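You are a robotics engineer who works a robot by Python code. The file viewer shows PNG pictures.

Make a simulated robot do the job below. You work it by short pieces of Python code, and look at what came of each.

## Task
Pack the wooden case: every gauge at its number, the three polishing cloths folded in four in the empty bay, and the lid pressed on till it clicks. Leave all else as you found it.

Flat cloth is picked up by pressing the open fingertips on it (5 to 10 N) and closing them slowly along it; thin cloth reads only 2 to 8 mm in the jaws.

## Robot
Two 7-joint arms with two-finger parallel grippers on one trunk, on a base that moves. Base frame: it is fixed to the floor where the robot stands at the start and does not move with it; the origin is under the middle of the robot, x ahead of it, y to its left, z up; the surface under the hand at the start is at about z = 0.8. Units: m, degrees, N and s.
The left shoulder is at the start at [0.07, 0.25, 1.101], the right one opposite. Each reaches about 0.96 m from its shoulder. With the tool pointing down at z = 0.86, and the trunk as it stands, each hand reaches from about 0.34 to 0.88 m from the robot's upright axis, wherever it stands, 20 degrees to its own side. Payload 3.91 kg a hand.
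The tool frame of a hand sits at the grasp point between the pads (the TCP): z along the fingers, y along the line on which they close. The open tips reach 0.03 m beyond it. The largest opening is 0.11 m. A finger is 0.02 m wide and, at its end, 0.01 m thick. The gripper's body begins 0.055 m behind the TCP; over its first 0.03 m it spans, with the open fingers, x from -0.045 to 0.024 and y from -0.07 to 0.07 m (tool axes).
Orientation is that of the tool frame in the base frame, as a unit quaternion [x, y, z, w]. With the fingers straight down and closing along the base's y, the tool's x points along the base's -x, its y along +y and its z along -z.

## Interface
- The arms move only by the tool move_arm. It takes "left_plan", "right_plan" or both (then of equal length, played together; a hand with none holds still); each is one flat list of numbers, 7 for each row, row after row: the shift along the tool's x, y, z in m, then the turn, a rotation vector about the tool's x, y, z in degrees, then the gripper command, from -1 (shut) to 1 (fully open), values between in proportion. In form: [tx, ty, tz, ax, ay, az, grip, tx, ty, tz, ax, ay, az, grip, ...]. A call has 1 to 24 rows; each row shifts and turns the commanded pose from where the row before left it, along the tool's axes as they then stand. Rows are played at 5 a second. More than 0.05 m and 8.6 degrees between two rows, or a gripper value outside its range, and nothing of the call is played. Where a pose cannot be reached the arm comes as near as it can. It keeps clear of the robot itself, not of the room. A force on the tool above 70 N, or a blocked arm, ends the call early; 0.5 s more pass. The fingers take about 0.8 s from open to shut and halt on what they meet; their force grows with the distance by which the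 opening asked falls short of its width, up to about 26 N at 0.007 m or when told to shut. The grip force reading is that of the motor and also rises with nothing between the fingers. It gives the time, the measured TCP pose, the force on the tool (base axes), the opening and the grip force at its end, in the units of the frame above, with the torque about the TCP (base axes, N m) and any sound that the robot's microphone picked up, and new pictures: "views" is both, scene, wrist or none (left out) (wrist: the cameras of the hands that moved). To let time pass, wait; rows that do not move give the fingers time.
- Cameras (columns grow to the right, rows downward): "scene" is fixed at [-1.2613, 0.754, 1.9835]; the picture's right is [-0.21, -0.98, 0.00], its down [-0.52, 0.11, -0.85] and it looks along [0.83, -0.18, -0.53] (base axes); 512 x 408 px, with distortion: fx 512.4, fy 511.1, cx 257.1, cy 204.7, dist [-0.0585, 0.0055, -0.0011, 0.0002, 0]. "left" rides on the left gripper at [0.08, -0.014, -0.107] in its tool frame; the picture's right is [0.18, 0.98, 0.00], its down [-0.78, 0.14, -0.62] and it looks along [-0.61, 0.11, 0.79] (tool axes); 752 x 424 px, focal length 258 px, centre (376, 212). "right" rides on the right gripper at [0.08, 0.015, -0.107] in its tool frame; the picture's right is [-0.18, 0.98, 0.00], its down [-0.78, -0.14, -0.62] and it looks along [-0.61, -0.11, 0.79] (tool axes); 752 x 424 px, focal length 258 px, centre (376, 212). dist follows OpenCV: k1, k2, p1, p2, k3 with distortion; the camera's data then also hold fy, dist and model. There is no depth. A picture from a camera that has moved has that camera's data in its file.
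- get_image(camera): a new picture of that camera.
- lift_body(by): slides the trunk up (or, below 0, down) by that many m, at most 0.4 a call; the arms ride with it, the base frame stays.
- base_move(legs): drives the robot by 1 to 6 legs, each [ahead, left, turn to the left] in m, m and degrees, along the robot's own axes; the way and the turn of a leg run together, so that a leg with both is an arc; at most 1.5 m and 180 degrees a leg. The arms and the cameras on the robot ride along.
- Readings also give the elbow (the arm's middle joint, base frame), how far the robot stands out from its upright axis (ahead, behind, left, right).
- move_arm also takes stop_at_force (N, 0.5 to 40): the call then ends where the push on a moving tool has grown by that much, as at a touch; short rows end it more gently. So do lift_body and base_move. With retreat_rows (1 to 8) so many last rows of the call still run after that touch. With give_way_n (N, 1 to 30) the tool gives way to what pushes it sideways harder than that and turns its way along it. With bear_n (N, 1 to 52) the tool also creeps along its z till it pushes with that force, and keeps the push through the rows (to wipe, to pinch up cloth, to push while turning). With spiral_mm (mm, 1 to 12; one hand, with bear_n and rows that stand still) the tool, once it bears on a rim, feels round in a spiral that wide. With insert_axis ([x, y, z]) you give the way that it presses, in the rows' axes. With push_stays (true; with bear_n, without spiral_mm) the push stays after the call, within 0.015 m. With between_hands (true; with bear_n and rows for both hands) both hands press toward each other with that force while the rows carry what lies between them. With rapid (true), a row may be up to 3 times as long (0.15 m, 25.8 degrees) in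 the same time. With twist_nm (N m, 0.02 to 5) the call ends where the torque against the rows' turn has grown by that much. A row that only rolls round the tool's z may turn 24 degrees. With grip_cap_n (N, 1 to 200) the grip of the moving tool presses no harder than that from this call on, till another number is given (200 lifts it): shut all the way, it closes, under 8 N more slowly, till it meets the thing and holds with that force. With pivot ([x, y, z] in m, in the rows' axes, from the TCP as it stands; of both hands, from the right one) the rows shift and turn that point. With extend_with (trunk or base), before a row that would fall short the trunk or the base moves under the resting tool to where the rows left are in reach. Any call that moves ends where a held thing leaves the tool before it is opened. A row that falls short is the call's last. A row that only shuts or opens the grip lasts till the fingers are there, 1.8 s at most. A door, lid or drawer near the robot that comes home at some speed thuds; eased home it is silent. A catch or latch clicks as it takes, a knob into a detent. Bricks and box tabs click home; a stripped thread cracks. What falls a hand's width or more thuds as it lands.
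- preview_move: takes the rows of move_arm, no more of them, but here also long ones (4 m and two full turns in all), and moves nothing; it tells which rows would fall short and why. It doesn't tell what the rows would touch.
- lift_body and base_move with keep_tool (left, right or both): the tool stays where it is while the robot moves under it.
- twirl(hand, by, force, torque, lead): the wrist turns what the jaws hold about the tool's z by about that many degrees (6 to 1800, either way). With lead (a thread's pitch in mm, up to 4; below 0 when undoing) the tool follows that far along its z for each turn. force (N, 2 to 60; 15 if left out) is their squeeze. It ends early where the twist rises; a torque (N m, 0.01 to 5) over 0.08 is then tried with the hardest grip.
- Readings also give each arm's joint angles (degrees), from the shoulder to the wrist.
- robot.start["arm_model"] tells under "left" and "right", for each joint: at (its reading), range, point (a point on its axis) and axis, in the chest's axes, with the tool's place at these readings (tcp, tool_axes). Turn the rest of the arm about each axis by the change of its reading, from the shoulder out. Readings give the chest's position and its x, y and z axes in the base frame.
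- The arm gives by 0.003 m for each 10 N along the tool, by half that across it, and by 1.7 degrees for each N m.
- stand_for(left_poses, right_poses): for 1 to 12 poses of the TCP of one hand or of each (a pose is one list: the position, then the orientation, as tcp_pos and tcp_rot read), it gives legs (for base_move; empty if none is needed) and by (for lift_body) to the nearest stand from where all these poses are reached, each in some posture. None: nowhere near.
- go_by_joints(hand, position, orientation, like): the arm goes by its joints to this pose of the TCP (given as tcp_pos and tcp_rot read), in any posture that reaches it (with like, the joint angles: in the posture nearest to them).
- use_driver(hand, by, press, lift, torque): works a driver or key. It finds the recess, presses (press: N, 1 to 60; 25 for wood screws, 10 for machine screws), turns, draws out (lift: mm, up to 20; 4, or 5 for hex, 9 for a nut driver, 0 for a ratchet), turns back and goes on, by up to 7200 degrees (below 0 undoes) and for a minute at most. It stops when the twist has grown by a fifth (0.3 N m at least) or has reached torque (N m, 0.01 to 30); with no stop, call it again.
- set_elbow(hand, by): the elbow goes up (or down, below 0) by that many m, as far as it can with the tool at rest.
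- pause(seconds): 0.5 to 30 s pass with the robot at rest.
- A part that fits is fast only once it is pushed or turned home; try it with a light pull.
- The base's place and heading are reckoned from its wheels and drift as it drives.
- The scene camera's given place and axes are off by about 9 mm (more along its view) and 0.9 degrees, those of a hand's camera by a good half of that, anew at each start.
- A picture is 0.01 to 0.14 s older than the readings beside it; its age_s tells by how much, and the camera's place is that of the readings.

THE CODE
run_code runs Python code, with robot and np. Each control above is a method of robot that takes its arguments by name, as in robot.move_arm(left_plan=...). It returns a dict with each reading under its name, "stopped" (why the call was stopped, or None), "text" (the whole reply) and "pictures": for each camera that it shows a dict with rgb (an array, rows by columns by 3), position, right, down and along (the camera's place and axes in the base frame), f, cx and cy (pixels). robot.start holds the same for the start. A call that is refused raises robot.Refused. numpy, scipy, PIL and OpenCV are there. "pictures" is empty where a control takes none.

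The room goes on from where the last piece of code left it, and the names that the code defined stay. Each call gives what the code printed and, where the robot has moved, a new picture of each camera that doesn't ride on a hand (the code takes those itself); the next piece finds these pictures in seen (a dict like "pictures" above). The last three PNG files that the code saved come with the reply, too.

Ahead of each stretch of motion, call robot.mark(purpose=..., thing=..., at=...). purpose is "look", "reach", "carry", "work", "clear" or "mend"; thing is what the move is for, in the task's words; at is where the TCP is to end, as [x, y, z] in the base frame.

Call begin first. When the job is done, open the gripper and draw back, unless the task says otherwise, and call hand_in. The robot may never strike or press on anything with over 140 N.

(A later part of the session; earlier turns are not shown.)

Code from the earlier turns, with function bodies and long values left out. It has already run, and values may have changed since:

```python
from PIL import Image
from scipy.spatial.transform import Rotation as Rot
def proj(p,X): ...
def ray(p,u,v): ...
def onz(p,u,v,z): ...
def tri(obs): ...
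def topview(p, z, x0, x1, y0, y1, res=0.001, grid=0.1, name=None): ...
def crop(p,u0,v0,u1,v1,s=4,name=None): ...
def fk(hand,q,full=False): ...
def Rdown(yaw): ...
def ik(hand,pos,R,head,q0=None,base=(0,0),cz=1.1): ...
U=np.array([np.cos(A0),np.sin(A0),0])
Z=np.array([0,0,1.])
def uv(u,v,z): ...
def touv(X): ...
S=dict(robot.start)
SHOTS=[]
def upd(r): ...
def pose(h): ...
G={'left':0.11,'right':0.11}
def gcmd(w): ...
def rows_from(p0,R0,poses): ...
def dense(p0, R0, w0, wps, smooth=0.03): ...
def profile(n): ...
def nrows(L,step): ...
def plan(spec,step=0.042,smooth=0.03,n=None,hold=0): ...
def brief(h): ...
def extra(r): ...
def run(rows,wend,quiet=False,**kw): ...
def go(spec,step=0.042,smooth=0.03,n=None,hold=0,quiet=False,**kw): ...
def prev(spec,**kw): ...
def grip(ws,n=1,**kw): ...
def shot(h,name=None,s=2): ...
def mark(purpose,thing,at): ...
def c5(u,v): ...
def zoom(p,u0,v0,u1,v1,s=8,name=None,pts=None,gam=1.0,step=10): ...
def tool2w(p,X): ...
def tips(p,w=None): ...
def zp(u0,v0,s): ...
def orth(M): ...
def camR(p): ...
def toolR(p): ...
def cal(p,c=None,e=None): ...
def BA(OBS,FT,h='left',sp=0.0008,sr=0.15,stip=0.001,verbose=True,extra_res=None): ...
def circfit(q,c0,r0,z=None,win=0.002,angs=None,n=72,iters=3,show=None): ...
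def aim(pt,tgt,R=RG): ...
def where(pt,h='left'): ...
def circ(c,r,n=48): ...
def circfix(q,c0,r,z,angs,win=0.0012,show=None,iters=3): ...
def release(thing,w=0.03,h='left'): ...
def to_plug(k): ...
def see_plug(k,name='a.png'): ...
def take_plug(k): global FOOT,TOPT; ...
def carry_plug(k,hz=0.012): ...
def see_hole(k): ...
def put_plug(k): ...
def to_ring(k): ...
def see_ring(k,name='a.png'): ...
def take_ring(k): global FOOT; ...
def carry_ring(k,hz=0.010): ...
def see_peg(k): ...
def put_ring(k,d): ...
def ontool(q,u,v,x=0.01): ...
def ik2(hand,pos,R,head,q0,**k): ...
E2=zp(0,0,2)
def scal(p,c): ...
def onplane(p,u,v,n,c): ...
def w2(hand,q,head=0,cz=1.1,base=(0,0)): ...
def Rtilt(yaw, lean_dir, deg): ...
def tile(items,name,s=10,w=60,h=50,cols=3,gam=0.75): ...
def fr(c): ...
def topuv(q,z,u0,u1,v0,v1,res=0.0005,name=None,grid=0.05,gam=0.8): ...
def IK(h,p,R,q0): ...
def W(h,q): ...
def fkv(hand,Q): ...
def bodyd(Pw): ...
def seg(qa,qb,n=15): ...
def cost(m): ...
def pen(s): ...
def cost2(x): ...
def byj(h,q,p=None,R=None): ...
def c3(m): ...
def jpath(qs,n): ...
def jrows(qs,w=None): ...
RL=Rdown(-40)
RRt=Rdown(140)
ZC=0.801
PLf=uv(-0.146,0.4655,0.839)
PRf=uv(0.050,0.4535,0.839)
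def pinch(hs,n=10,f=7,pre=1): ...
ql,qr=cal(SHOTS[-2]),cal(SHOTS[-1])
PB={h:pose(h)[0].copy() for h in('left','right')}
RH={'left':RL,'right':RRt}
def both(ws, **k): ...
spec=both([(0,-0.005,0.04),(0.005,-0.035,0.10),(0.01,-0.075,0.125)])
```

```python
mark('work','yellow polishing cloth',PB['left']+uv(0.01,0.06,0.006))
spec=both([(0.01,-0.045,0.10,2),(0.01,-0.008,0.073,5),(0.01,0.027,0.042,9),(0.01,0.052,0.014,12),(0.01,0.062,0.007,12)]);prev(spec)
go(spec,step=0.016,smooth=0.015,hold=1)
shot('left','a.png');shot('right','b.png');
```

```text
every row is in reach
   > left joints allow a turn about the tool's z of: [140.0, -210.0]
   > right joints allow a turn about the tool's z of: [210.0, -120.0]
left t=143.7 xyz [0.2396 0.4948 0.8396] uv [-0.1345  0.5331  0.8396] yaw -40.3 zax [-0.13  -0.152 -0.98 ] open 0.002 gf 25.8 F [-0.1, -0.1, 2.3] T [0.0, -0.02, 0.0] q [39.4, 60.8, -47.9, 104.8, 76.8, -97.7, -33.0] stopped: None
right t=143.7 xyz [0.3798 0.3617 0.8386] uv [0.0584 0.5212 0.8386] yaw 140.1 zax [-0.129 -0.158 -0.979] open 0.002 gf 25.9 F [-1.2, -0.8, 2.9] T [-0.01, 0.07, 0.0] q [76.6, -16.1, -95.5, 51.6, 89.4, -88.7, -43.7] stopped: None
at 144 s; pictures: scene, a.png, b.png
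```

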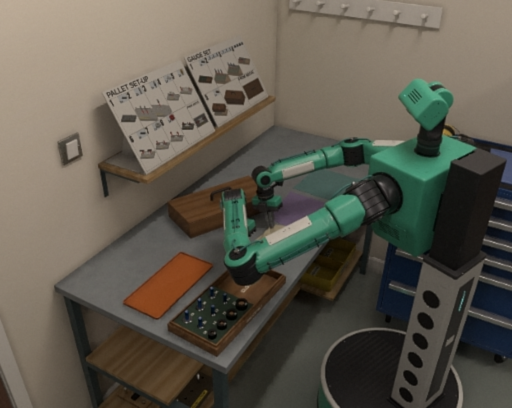

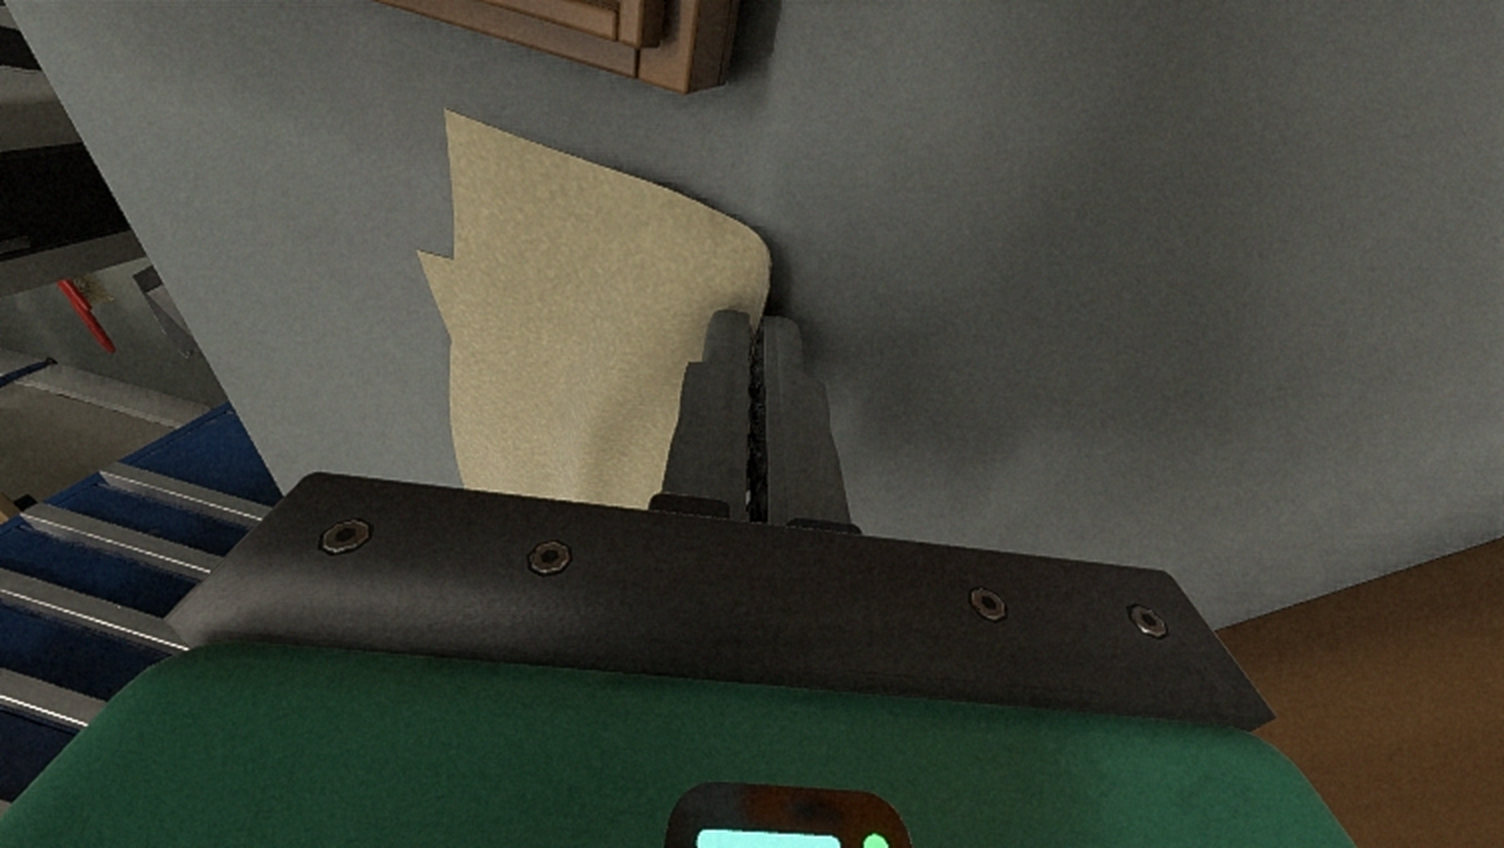

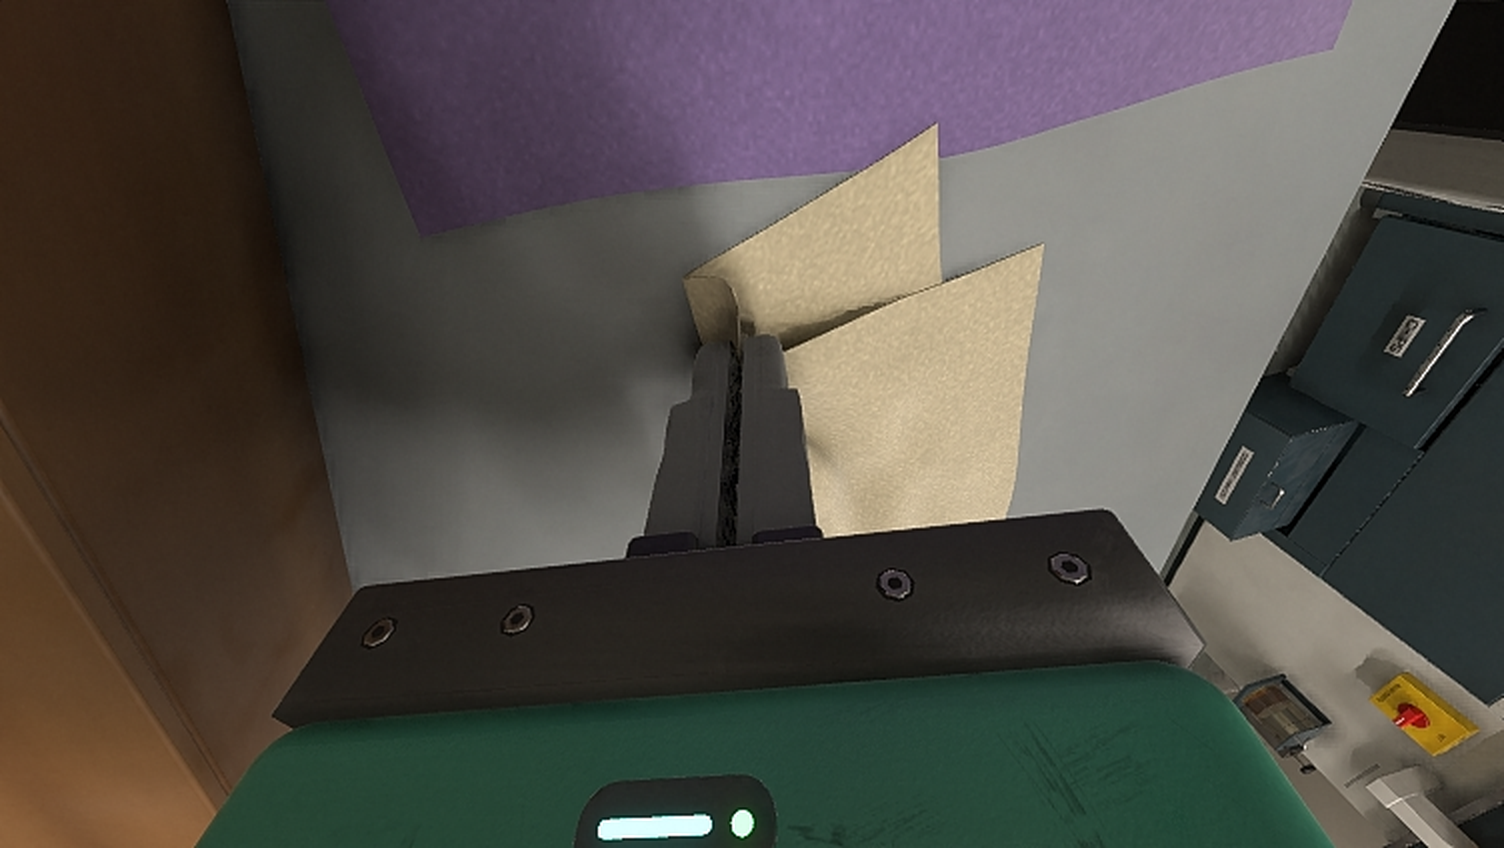

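```python
ql,qr=cal(SHOTS[-2]),cal(SHOTS[-1])
for nm,q,xy in(('top L',ql,(444,108)),('low L',ql,(416,250)),('spine L',ql,(765,245)),('low R',qr,(938,123)),('top R',qr,(1044,243)),('spine R',qr,(684,277))): print(nm,touv(onz(q,*E2(*xy),0.803)))
im=Image.new('RGB',(1500,600));im.paste(topuv(ql,0.803,-0.25,0.2,0.3,0.66,0.0006),(0,0));im.paste(topuv(qr,0.803,-0.25,0.2,0.3,0.66,0.0006),(750,0));im.save('a.png')
ids=[p['id'] for p in SHOTS[-9:]];print([(p['id'],p['cam']) for p in SHOTS[-9:]])
pl,pr_=SHOTS[-7],SHOTS[-6]
im=Image.new('RGB',(1600,800));im.paste(zoom(pl,300,100,420,220,7,gam=0.6),(0,0));im.paste(zoom(pr_,290,120,410,240,7,gam=0.6),(800,0));im.save('b.png')
```

```text
top L [-0.1756  0.4372  0.803 ]
low L [-0.1343  0.4193  0.803 ]
spine L [-0.1607  0.5251  0.803 ]
low R [0.1107 0.4525 0.803 ]
top R [0.0711 0.416  0.803 ]
spine R [0.0874 0.5252 0.803 ]
[(50, 'left'), (51, 'right'), (52, 'left'), (53, 'right'), (54, 'left'), (55, 'right'), (56, 'scene'), (57, 'left'), (58, 'right')]
at 144 s; pictures: a.png, b.png
```

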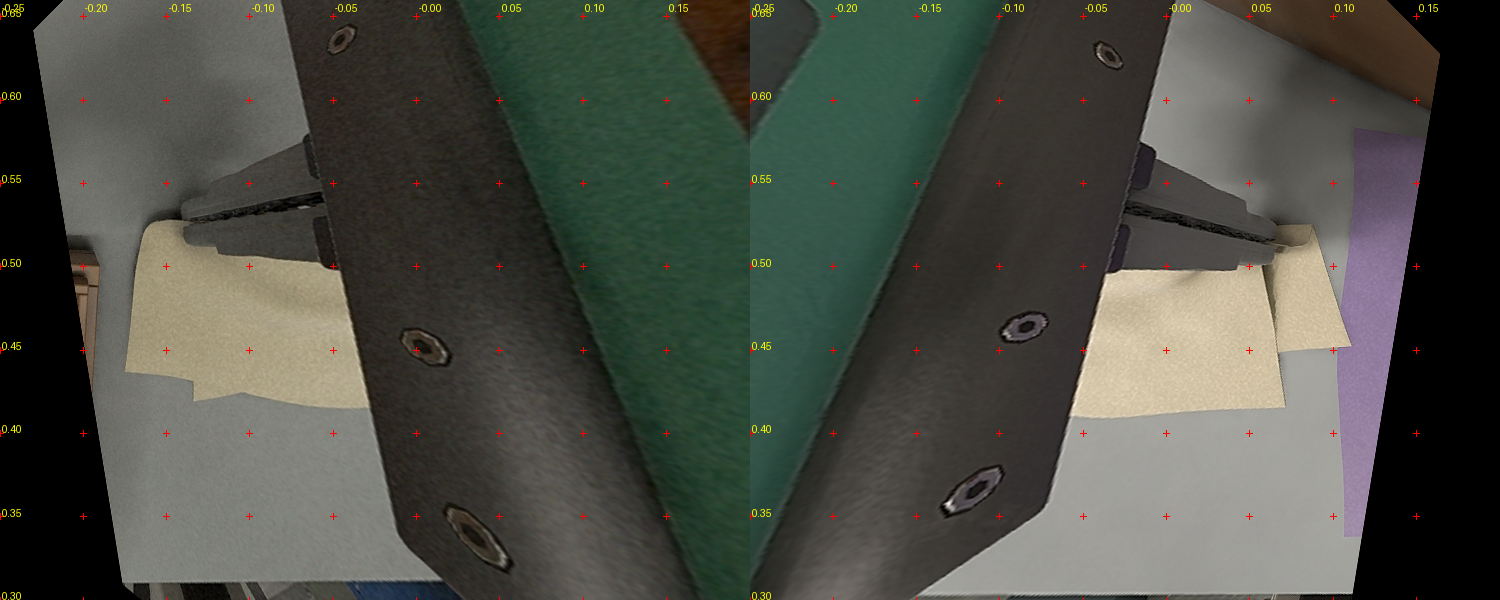

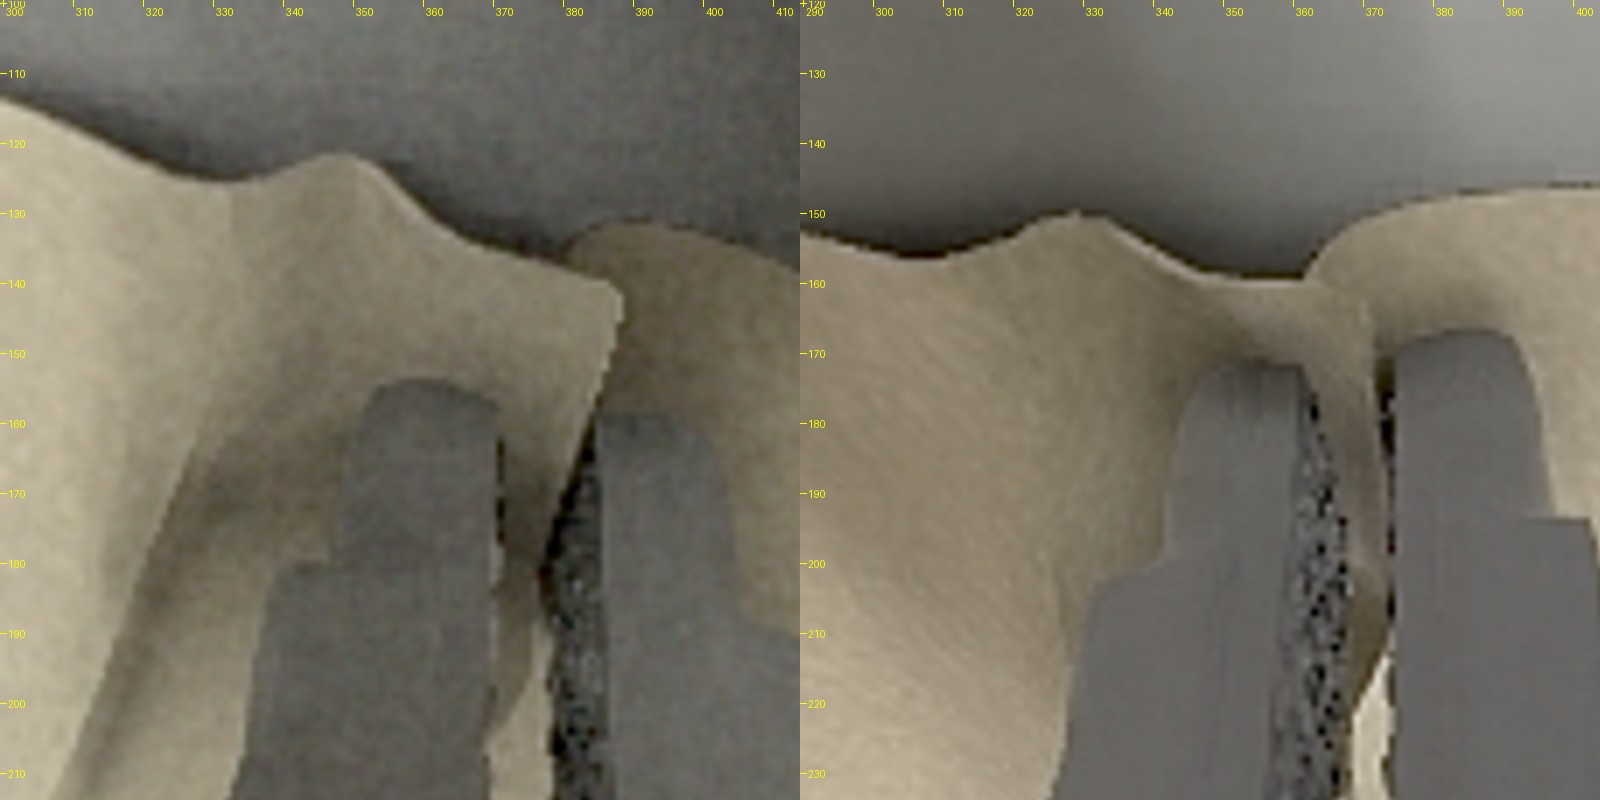

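```python
mark('clear','yellow polishing cloth',PB['left']+uv(0.01,0.01,0.10))
go(both([(0.01,0.066,0.011,12,0.028)]),n=3,quiet=True)
go(both([(0.01,0.066,0.04,8,0.032),(0.0,0.02,0.11,0,0.04)]),step=0.035,hold=1)
pl=shot('left','a.png');pr_=shot('right','b.png')
im=Image.new('RGB',(1500,600));im.paste(topuv(cal(pl),0.803,-0.25,0.2,0.3,0.66,0.0006),(0,0));im.paste(topuv(cal(pr_),0.803,-0.25,0.2,0.3,0.66,0.0006),(750,0));im.save('c.png')
```

```text
> left joints allow a turn about the tool's z of: [150.0, -200.0]
   > right joints allow a turn about the tool's z of: [200.0, -140.0]
left t=146.6 xyz [0.2007 0.4645 0.9417] uv [-0.1448  0.4848  0.9417] yaw -40.0 zax [ 0.001  0.002 -1.   ] open 0.04 gf 0.1 F [0.0, 0.2, 0.2] T [-0.02, -0.01, 0.0] q [41.0, 71.4, -41.7, 124.8, 78.6, -98.4, -22.1] stopped: None
right t=146.6 xyz [0.3429 0.3305 0.9402] uv [0.0502 0.4736 0.9402] yaw 139.8 zax [ 0.001  0.004 -1.   ] open 0.0402 gf 0.0 F [-0.4, -0.1, -0.1] T [0.01, -0.07, 0.0] q [85.8, -7.1, -92.2, 79.8, 85.9, -87.3, -24.4] stopped: None
at 147 s; pictures: scene, a.png, b.png, c.png
```

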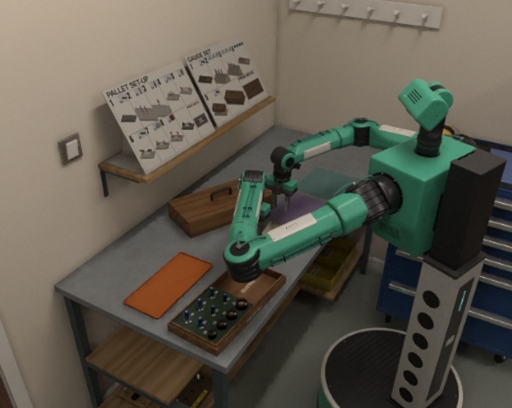

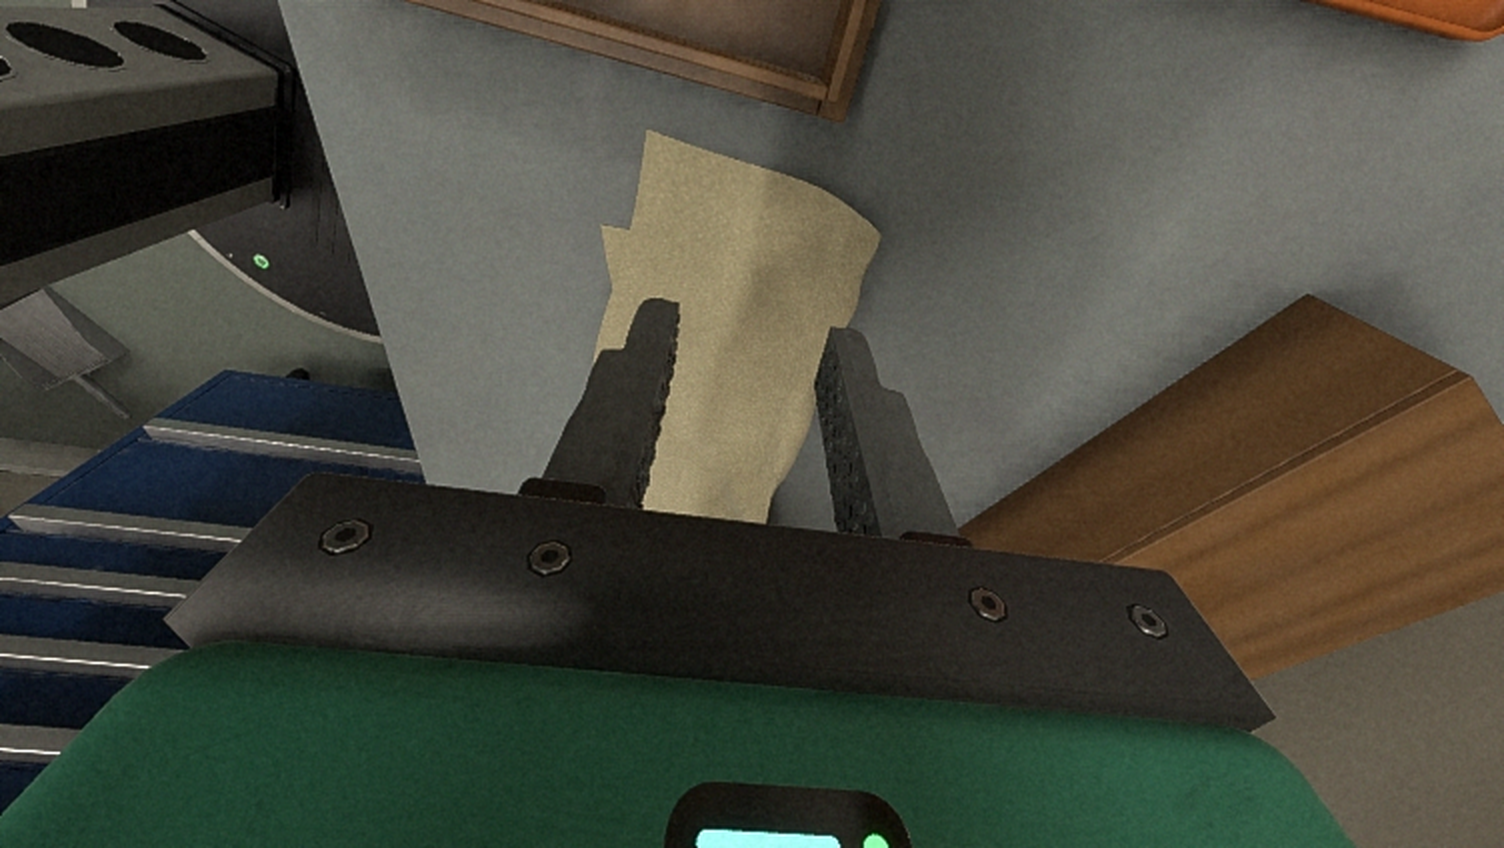

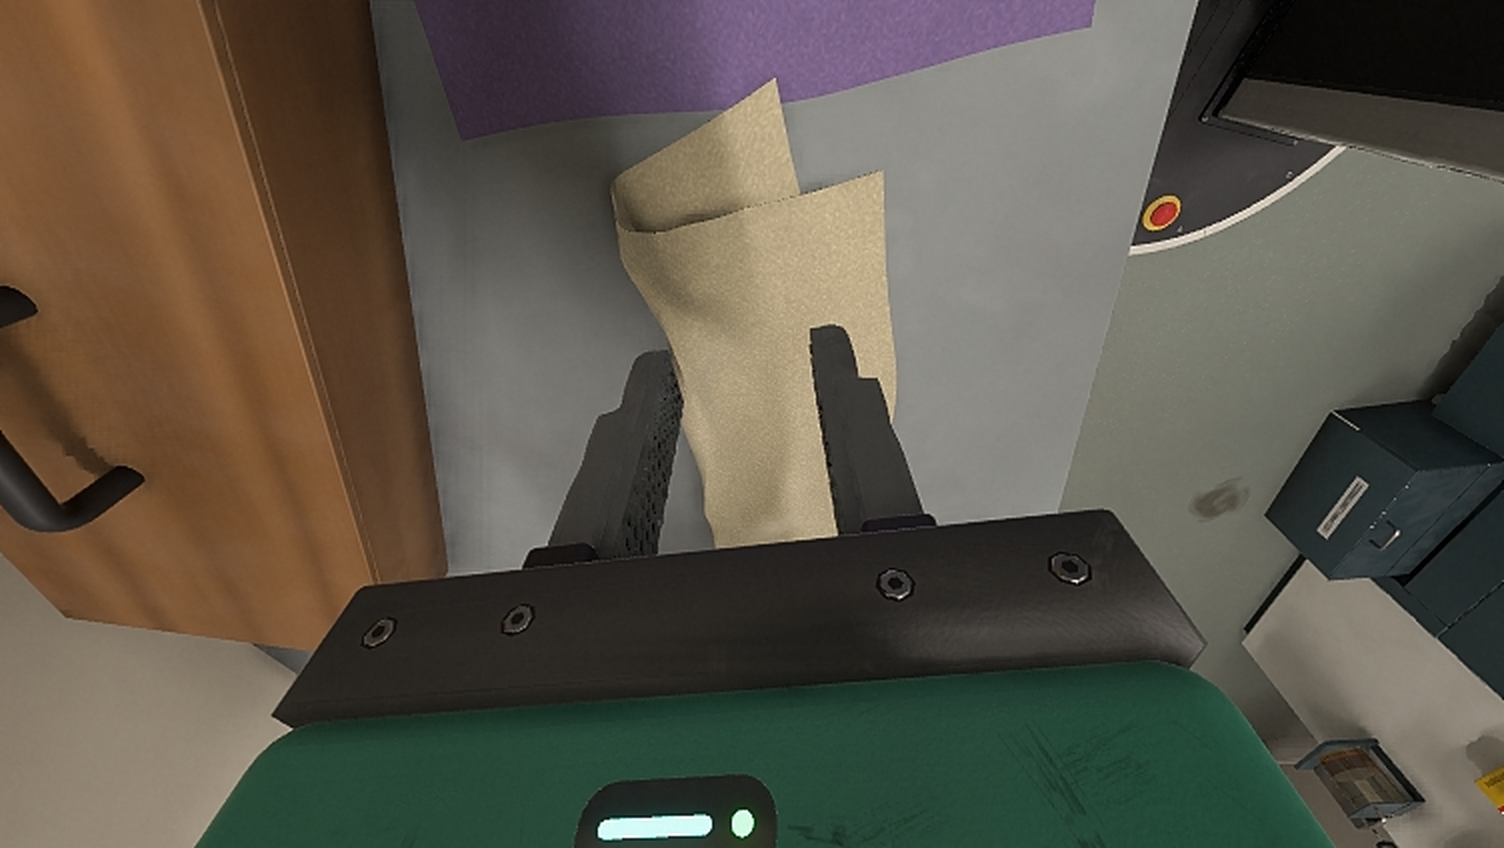

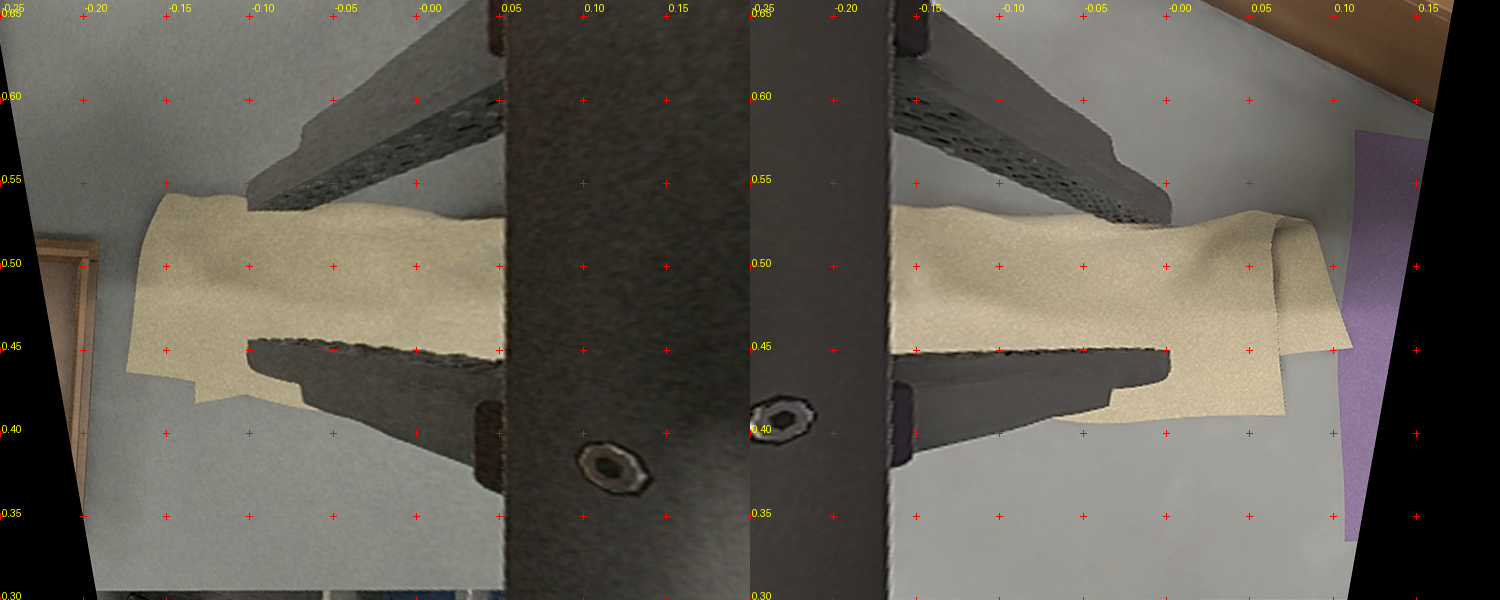

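```python
qr=cal(pr_);ql=cal(pl)
tR_=onz(qr,*E2(884,170),0.803);lR_=onz(qr,*E2(776,77),0.803);tL_=onz(ql,*E2(647,129),0.803);lL_=onz(ql,*E2(600,225),0.803);print(touv(tR_),touv(lR_),touv(tL_),touv(lL_))
pc=tR_+uv(-0.033,0.0135,0);pc[2]=0.838
mark('mend','yellow polishing cloth',pc-[0,0,0.008])
go({'right':[(np.r_[pc[:2],0.875],Rdown(49),0.04),(pc,Rdown(49),0.04)]},step=0.04,smooth=0.02)
def press_pinch(hs,f=7,n=8,pre=5,shift=None):
    rows={}
    for h in hs:
        R=pose(h)[1];sh=np.zeros(3) if shift is None else R.T@shift[h]/n
        rr=[np.r_[np.zeros(6),gcmd(G[h])]]*pre
        rr+=[np.r_[sh+[0.0002*(-1)**i,0,0],np.zeros(3),gcmd(w)] for i,w in enumerate(np.linspace(G[h],0,n+1)[1:])]
        rr+=[np.r_[np.zeros(6),-1.0]]*2
        rows[h]=np.array(rr)
    return run(rows,{h:0.0 for h in hs},bear_n=f)
shot('right','b.png')
press_pinch(['right'])
pl=shot('left','c.png');pr_=shot('right','a.png')
```

```text
[0.0711 0.411  0.803 ] [0.1116 0.4513 0.803 ] [-0.1748  0.4371  0.803 ] [-0.1331  0.418   0.803 ]
   > right joints allow a turn about the tool's z of: [120.0, -240.0]
right t=150.1 xyz [0.301  0.3    0.8389] uv [0.0377 0.4233 0.8389] yaw 49.0 zax [ 0.002  0.001 -1.   ] open 0.0402 gf 0.1 F [0.0, 0.0, -0.2] T [-0.01, 0.0, 0.0] q [75.5, -6.3, -97.1, 85.0, 75.7, -83.3, 72.4] stopped: None
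   > left_mean force: [0.13, 0.11, 0.08]
   > right_mean force: [-1.11, 1.22, 6.83]
   > right joints allow a turn about the tool's z of: [120.0, -240.0]
right t=154.9 xyz [0.2998 0.3005 0.8309] uv [0.0365 0.4229 0.8309] yaw 49.2 zax [-0.006  0.008 -1.   ] open 0.002 gf 26.0 F [-1.0, 1.1, 6.9] T [0.1, 0.02, 0.02] q [74.6, -6.3, -97.3, 84.6, 75.1, -82.5, 71.9] stopped: None
at 155 s; pictures: scene, b.png, c.png, a.png
```

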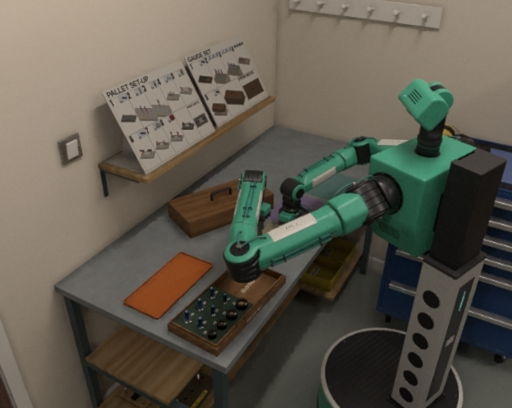

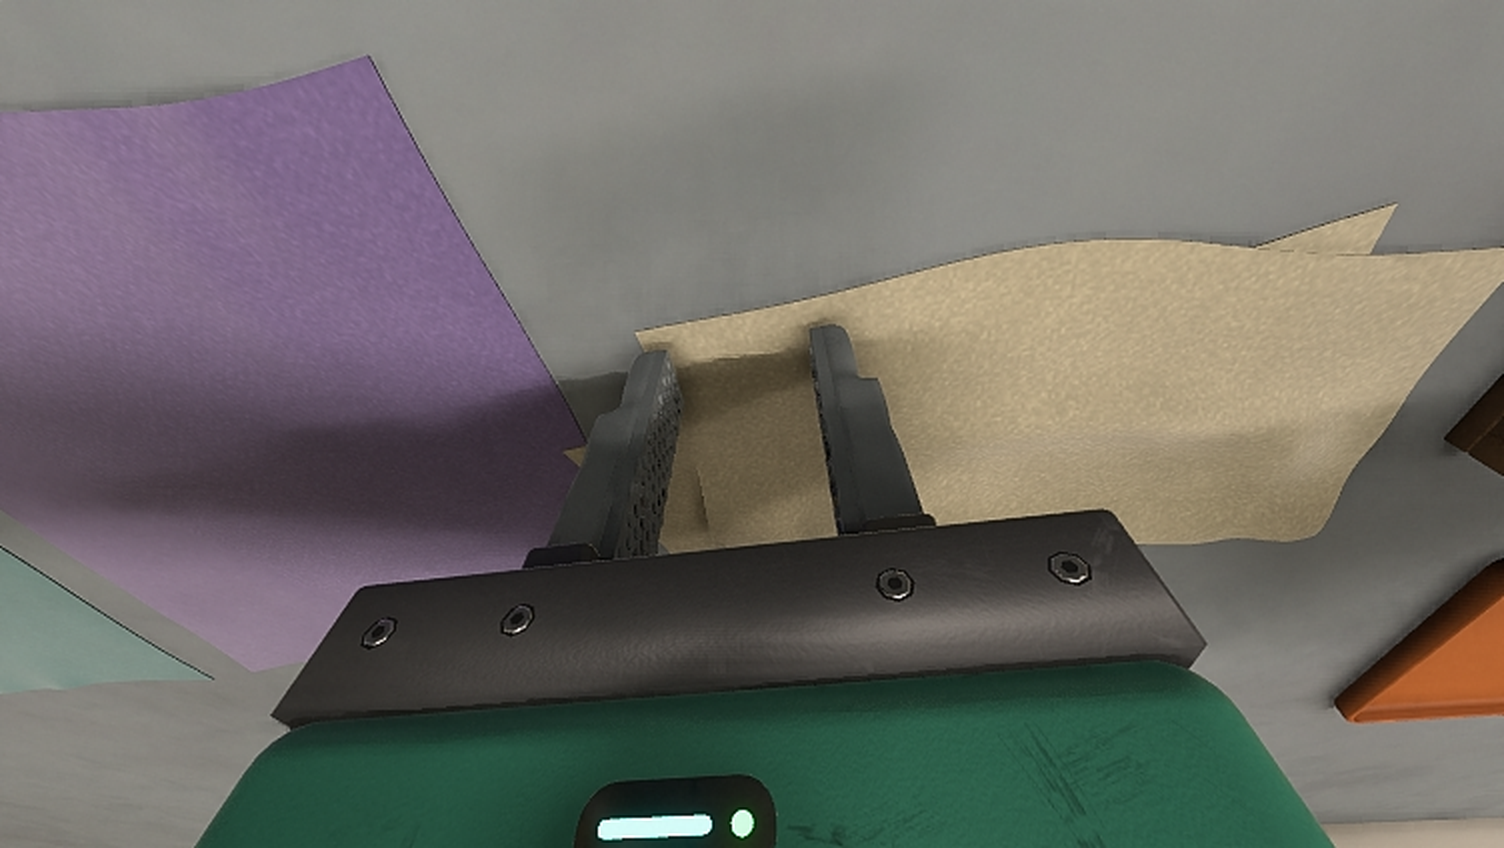

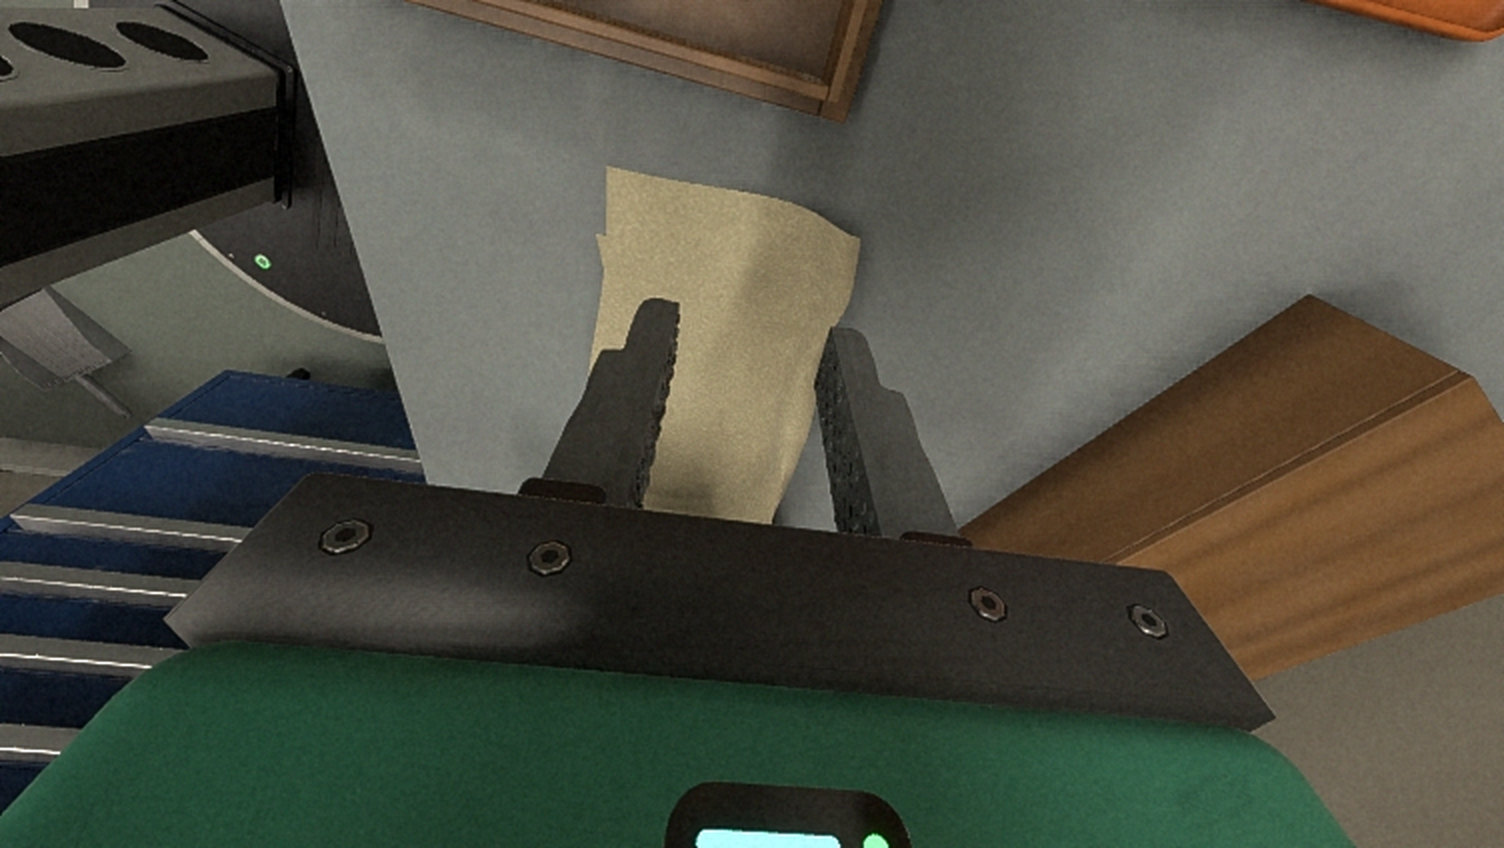

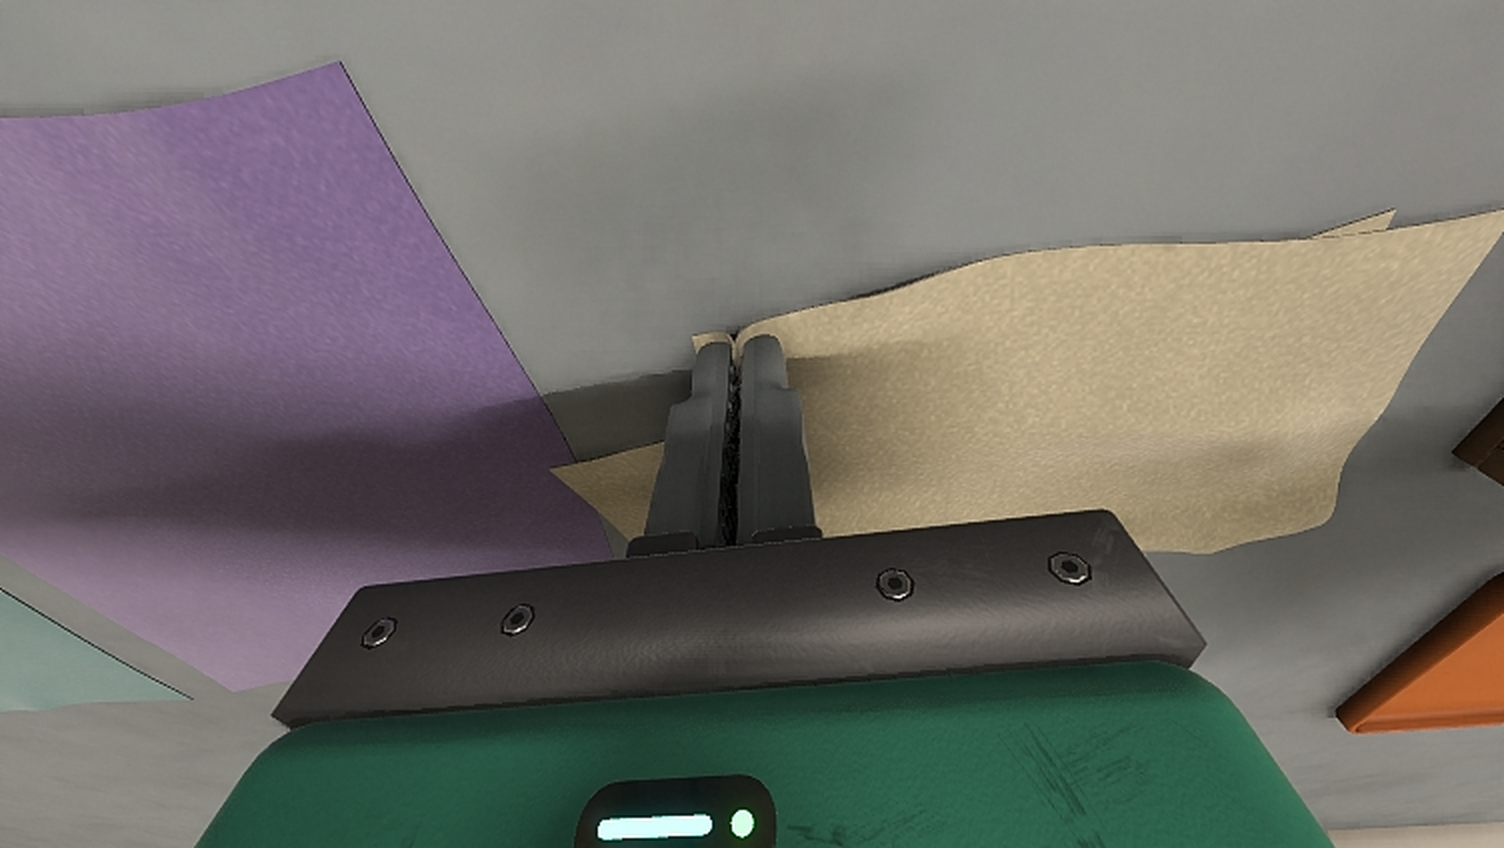

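```python
p,R=pose('right');t=uv(0.0635,0.456,0.843)
mark('mend','yellow polishing cloth',t)
go({'right':[(p+[0,0,0.02],Rdown(51)),(t+[0,0,0.012],Rdown(60)),(t,Rdown(60))]},step=0.012,smooth=0.01,hold=1)
pl=shot('left','a.png');pr_=shot('right','b.png')
im=Image.new('RGB',(1500,600));im.paste(topuv(cal(pl),0.803,-0.25,0.2,0.3,0.66,0.0006),(0,0));im.paste(topuv(cal(pr_),0.803,-0.25,0.2,0.3,0.66,0.0006),(750,0));im.save('c.png')
```

```text
> right joints allow a turn about the tool's z of: [120.0, -220.0]
right t=157.0 xyz [0.3436 0.3081 0.8395] uv [0.0652 0.4569 0.8395] yaw 59.7 zax [ 0.001 -0.013 -1.   ] open 0.002 gf 25.9 F [-0.1, -0.2, -0.1] T [0.04, -0.01, -0.01] q [76.1, -5.1, -96.3, 80.1, 77.2, -83.4, 55.3] stopped: None
at 157 s; pictures: scene, a.png, b.png, c.png
```

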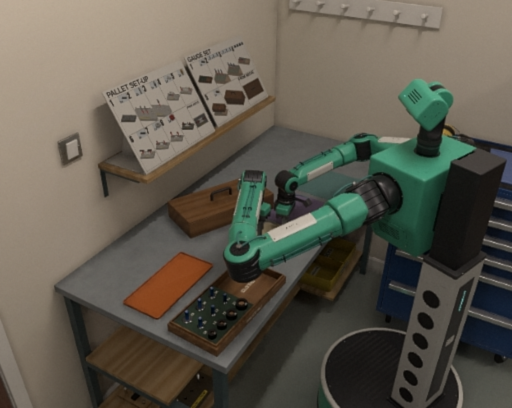

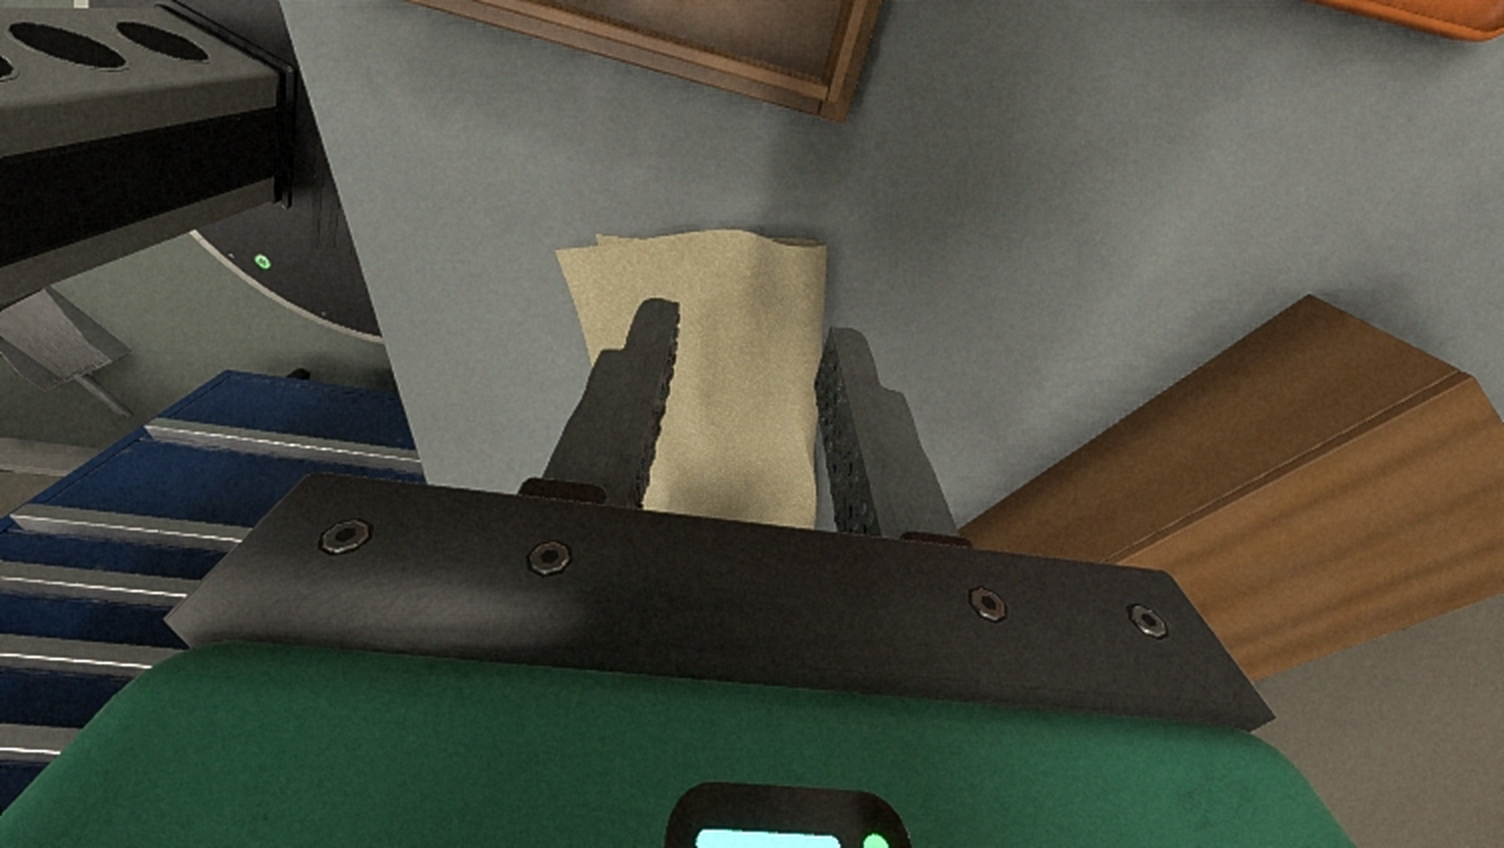

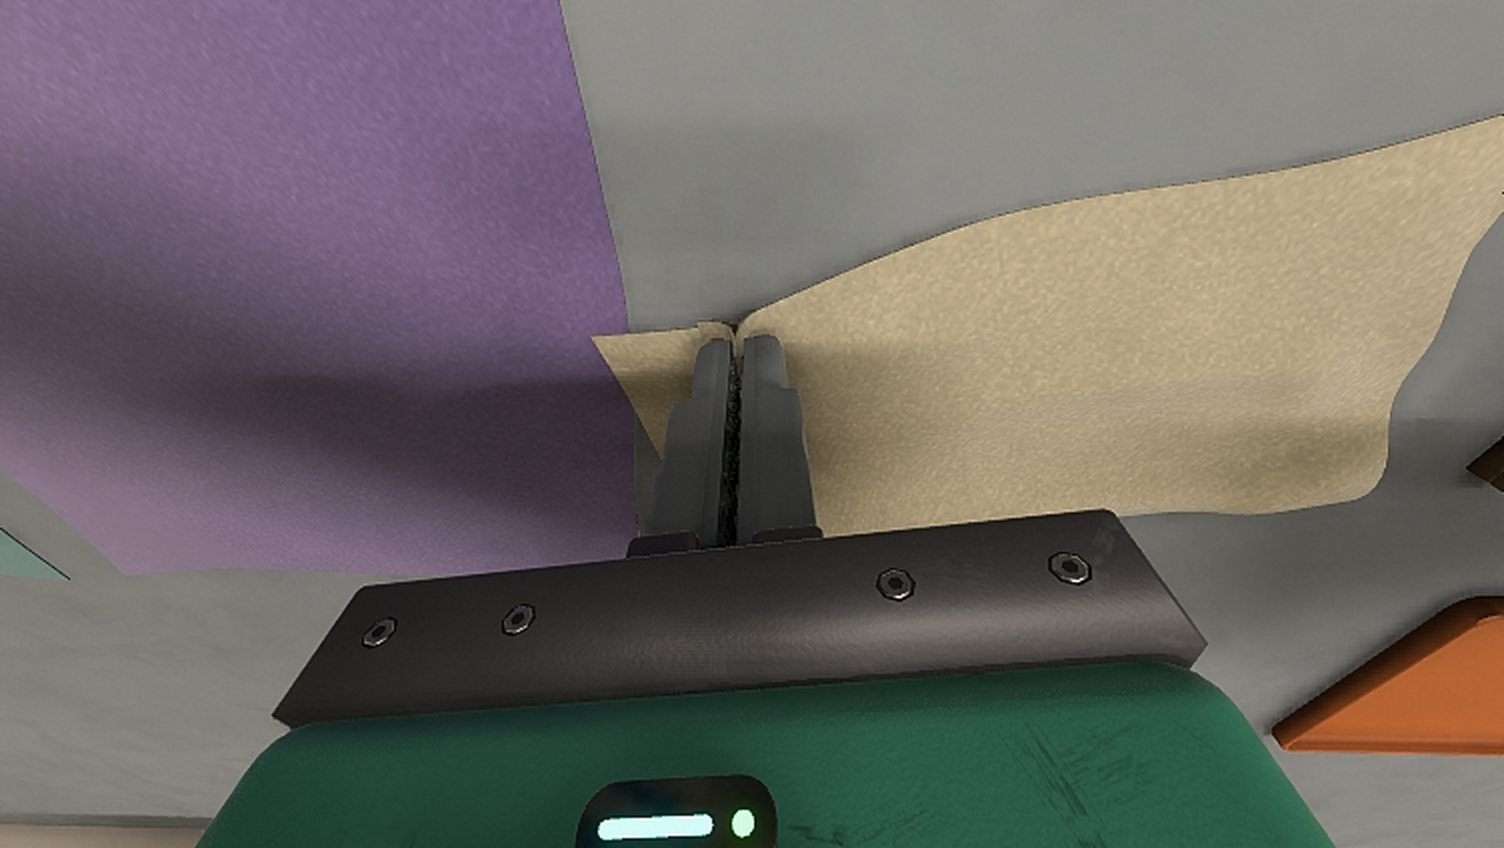

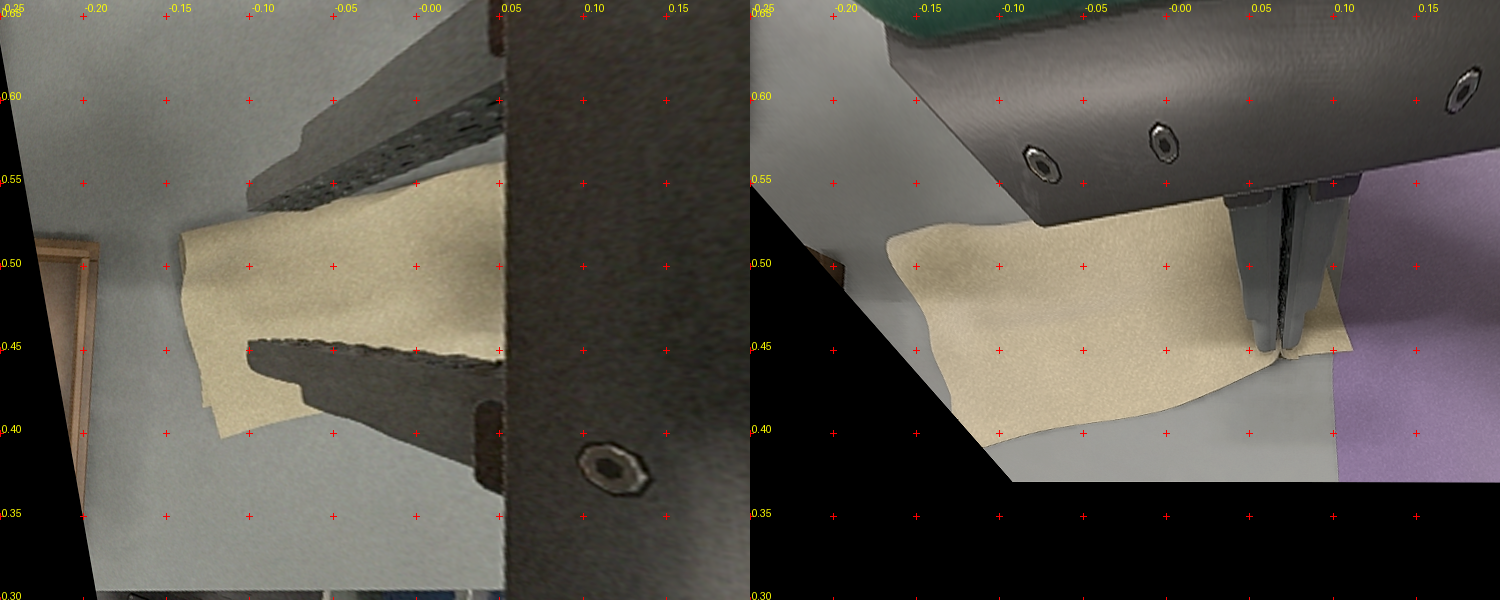

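```python
p,R=pose('right')
mark('clear','yellow polishing cloth',uv(0.33,0.42,0.96))
go({'right':[(p+uv(-0.003,0.003,0.002),R,0.04)]},n=3,quiet=True)
mark('reach','yellow polishing cloth',uv(-0.02,0.485,0.83))
spec={'right':[(p+[0,0,0.07],R,0.04),(uv(0.20,0.44,0.96),Rdown(100)),(uv(0.30,0.42,0.96),Rdown(140))],'left':[(uv(-0.12,0.48,0.945),Rdown(0),0.045),(uv(-0.02,0.485,0.93),Rdown(61),0.05)]}
prev(spec);go(spec,hold=1)
pl=shot('left','a.png');pr_=shot('right','b.png')
im=Image.new('RGB',(1500,600));im.paste(topuv(cal(pl),0.803,-0.25,0.2,0.3,0.66,0.0006),(0,0));im.paste(topuv(cal(pr_),0.803,-0.25,0.2,0.3,0.66,0.0006),(750,0));im.save('c.png')
```

```text
every row is in reach
   > left joints allow a turn about the tool's z of: [260.0, -80.0]
   > right joints allow a turn about the tool's z of: [210.0, -130.0]
right t=161.6 xyz [0.5001 0.1285 0.9593] uv [0.3005 0.4199 0.9593] yaw 140.0 zax [ 0.003  0.003 -1.   ] open 0.04 gf 0.0 F [-0.1, 0.2, 0.4] T [-0.03, -0.02, 0.01] q [87.4, 27.4, -91.0, 103.1, 87.0, -88.2, -35.9] stopped: None
left t=161.6 xyz [0.2971 0.3849 0.9299] uv [-0.0198  0.4858  0.9299] yaw 60.9 zax [-0.005 -0.003 -1.   ] open 0.0492 gf 0.1 F [-0.2, 0.7, 0.1] T [-0.1, -0.03, 0.0] q [54.4, 52.5, -55.9, 119.5, 73.8, -103.9, 91.2] stopped: None
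at 162 s; pictures: scene, a.png, b.png, c.png
```

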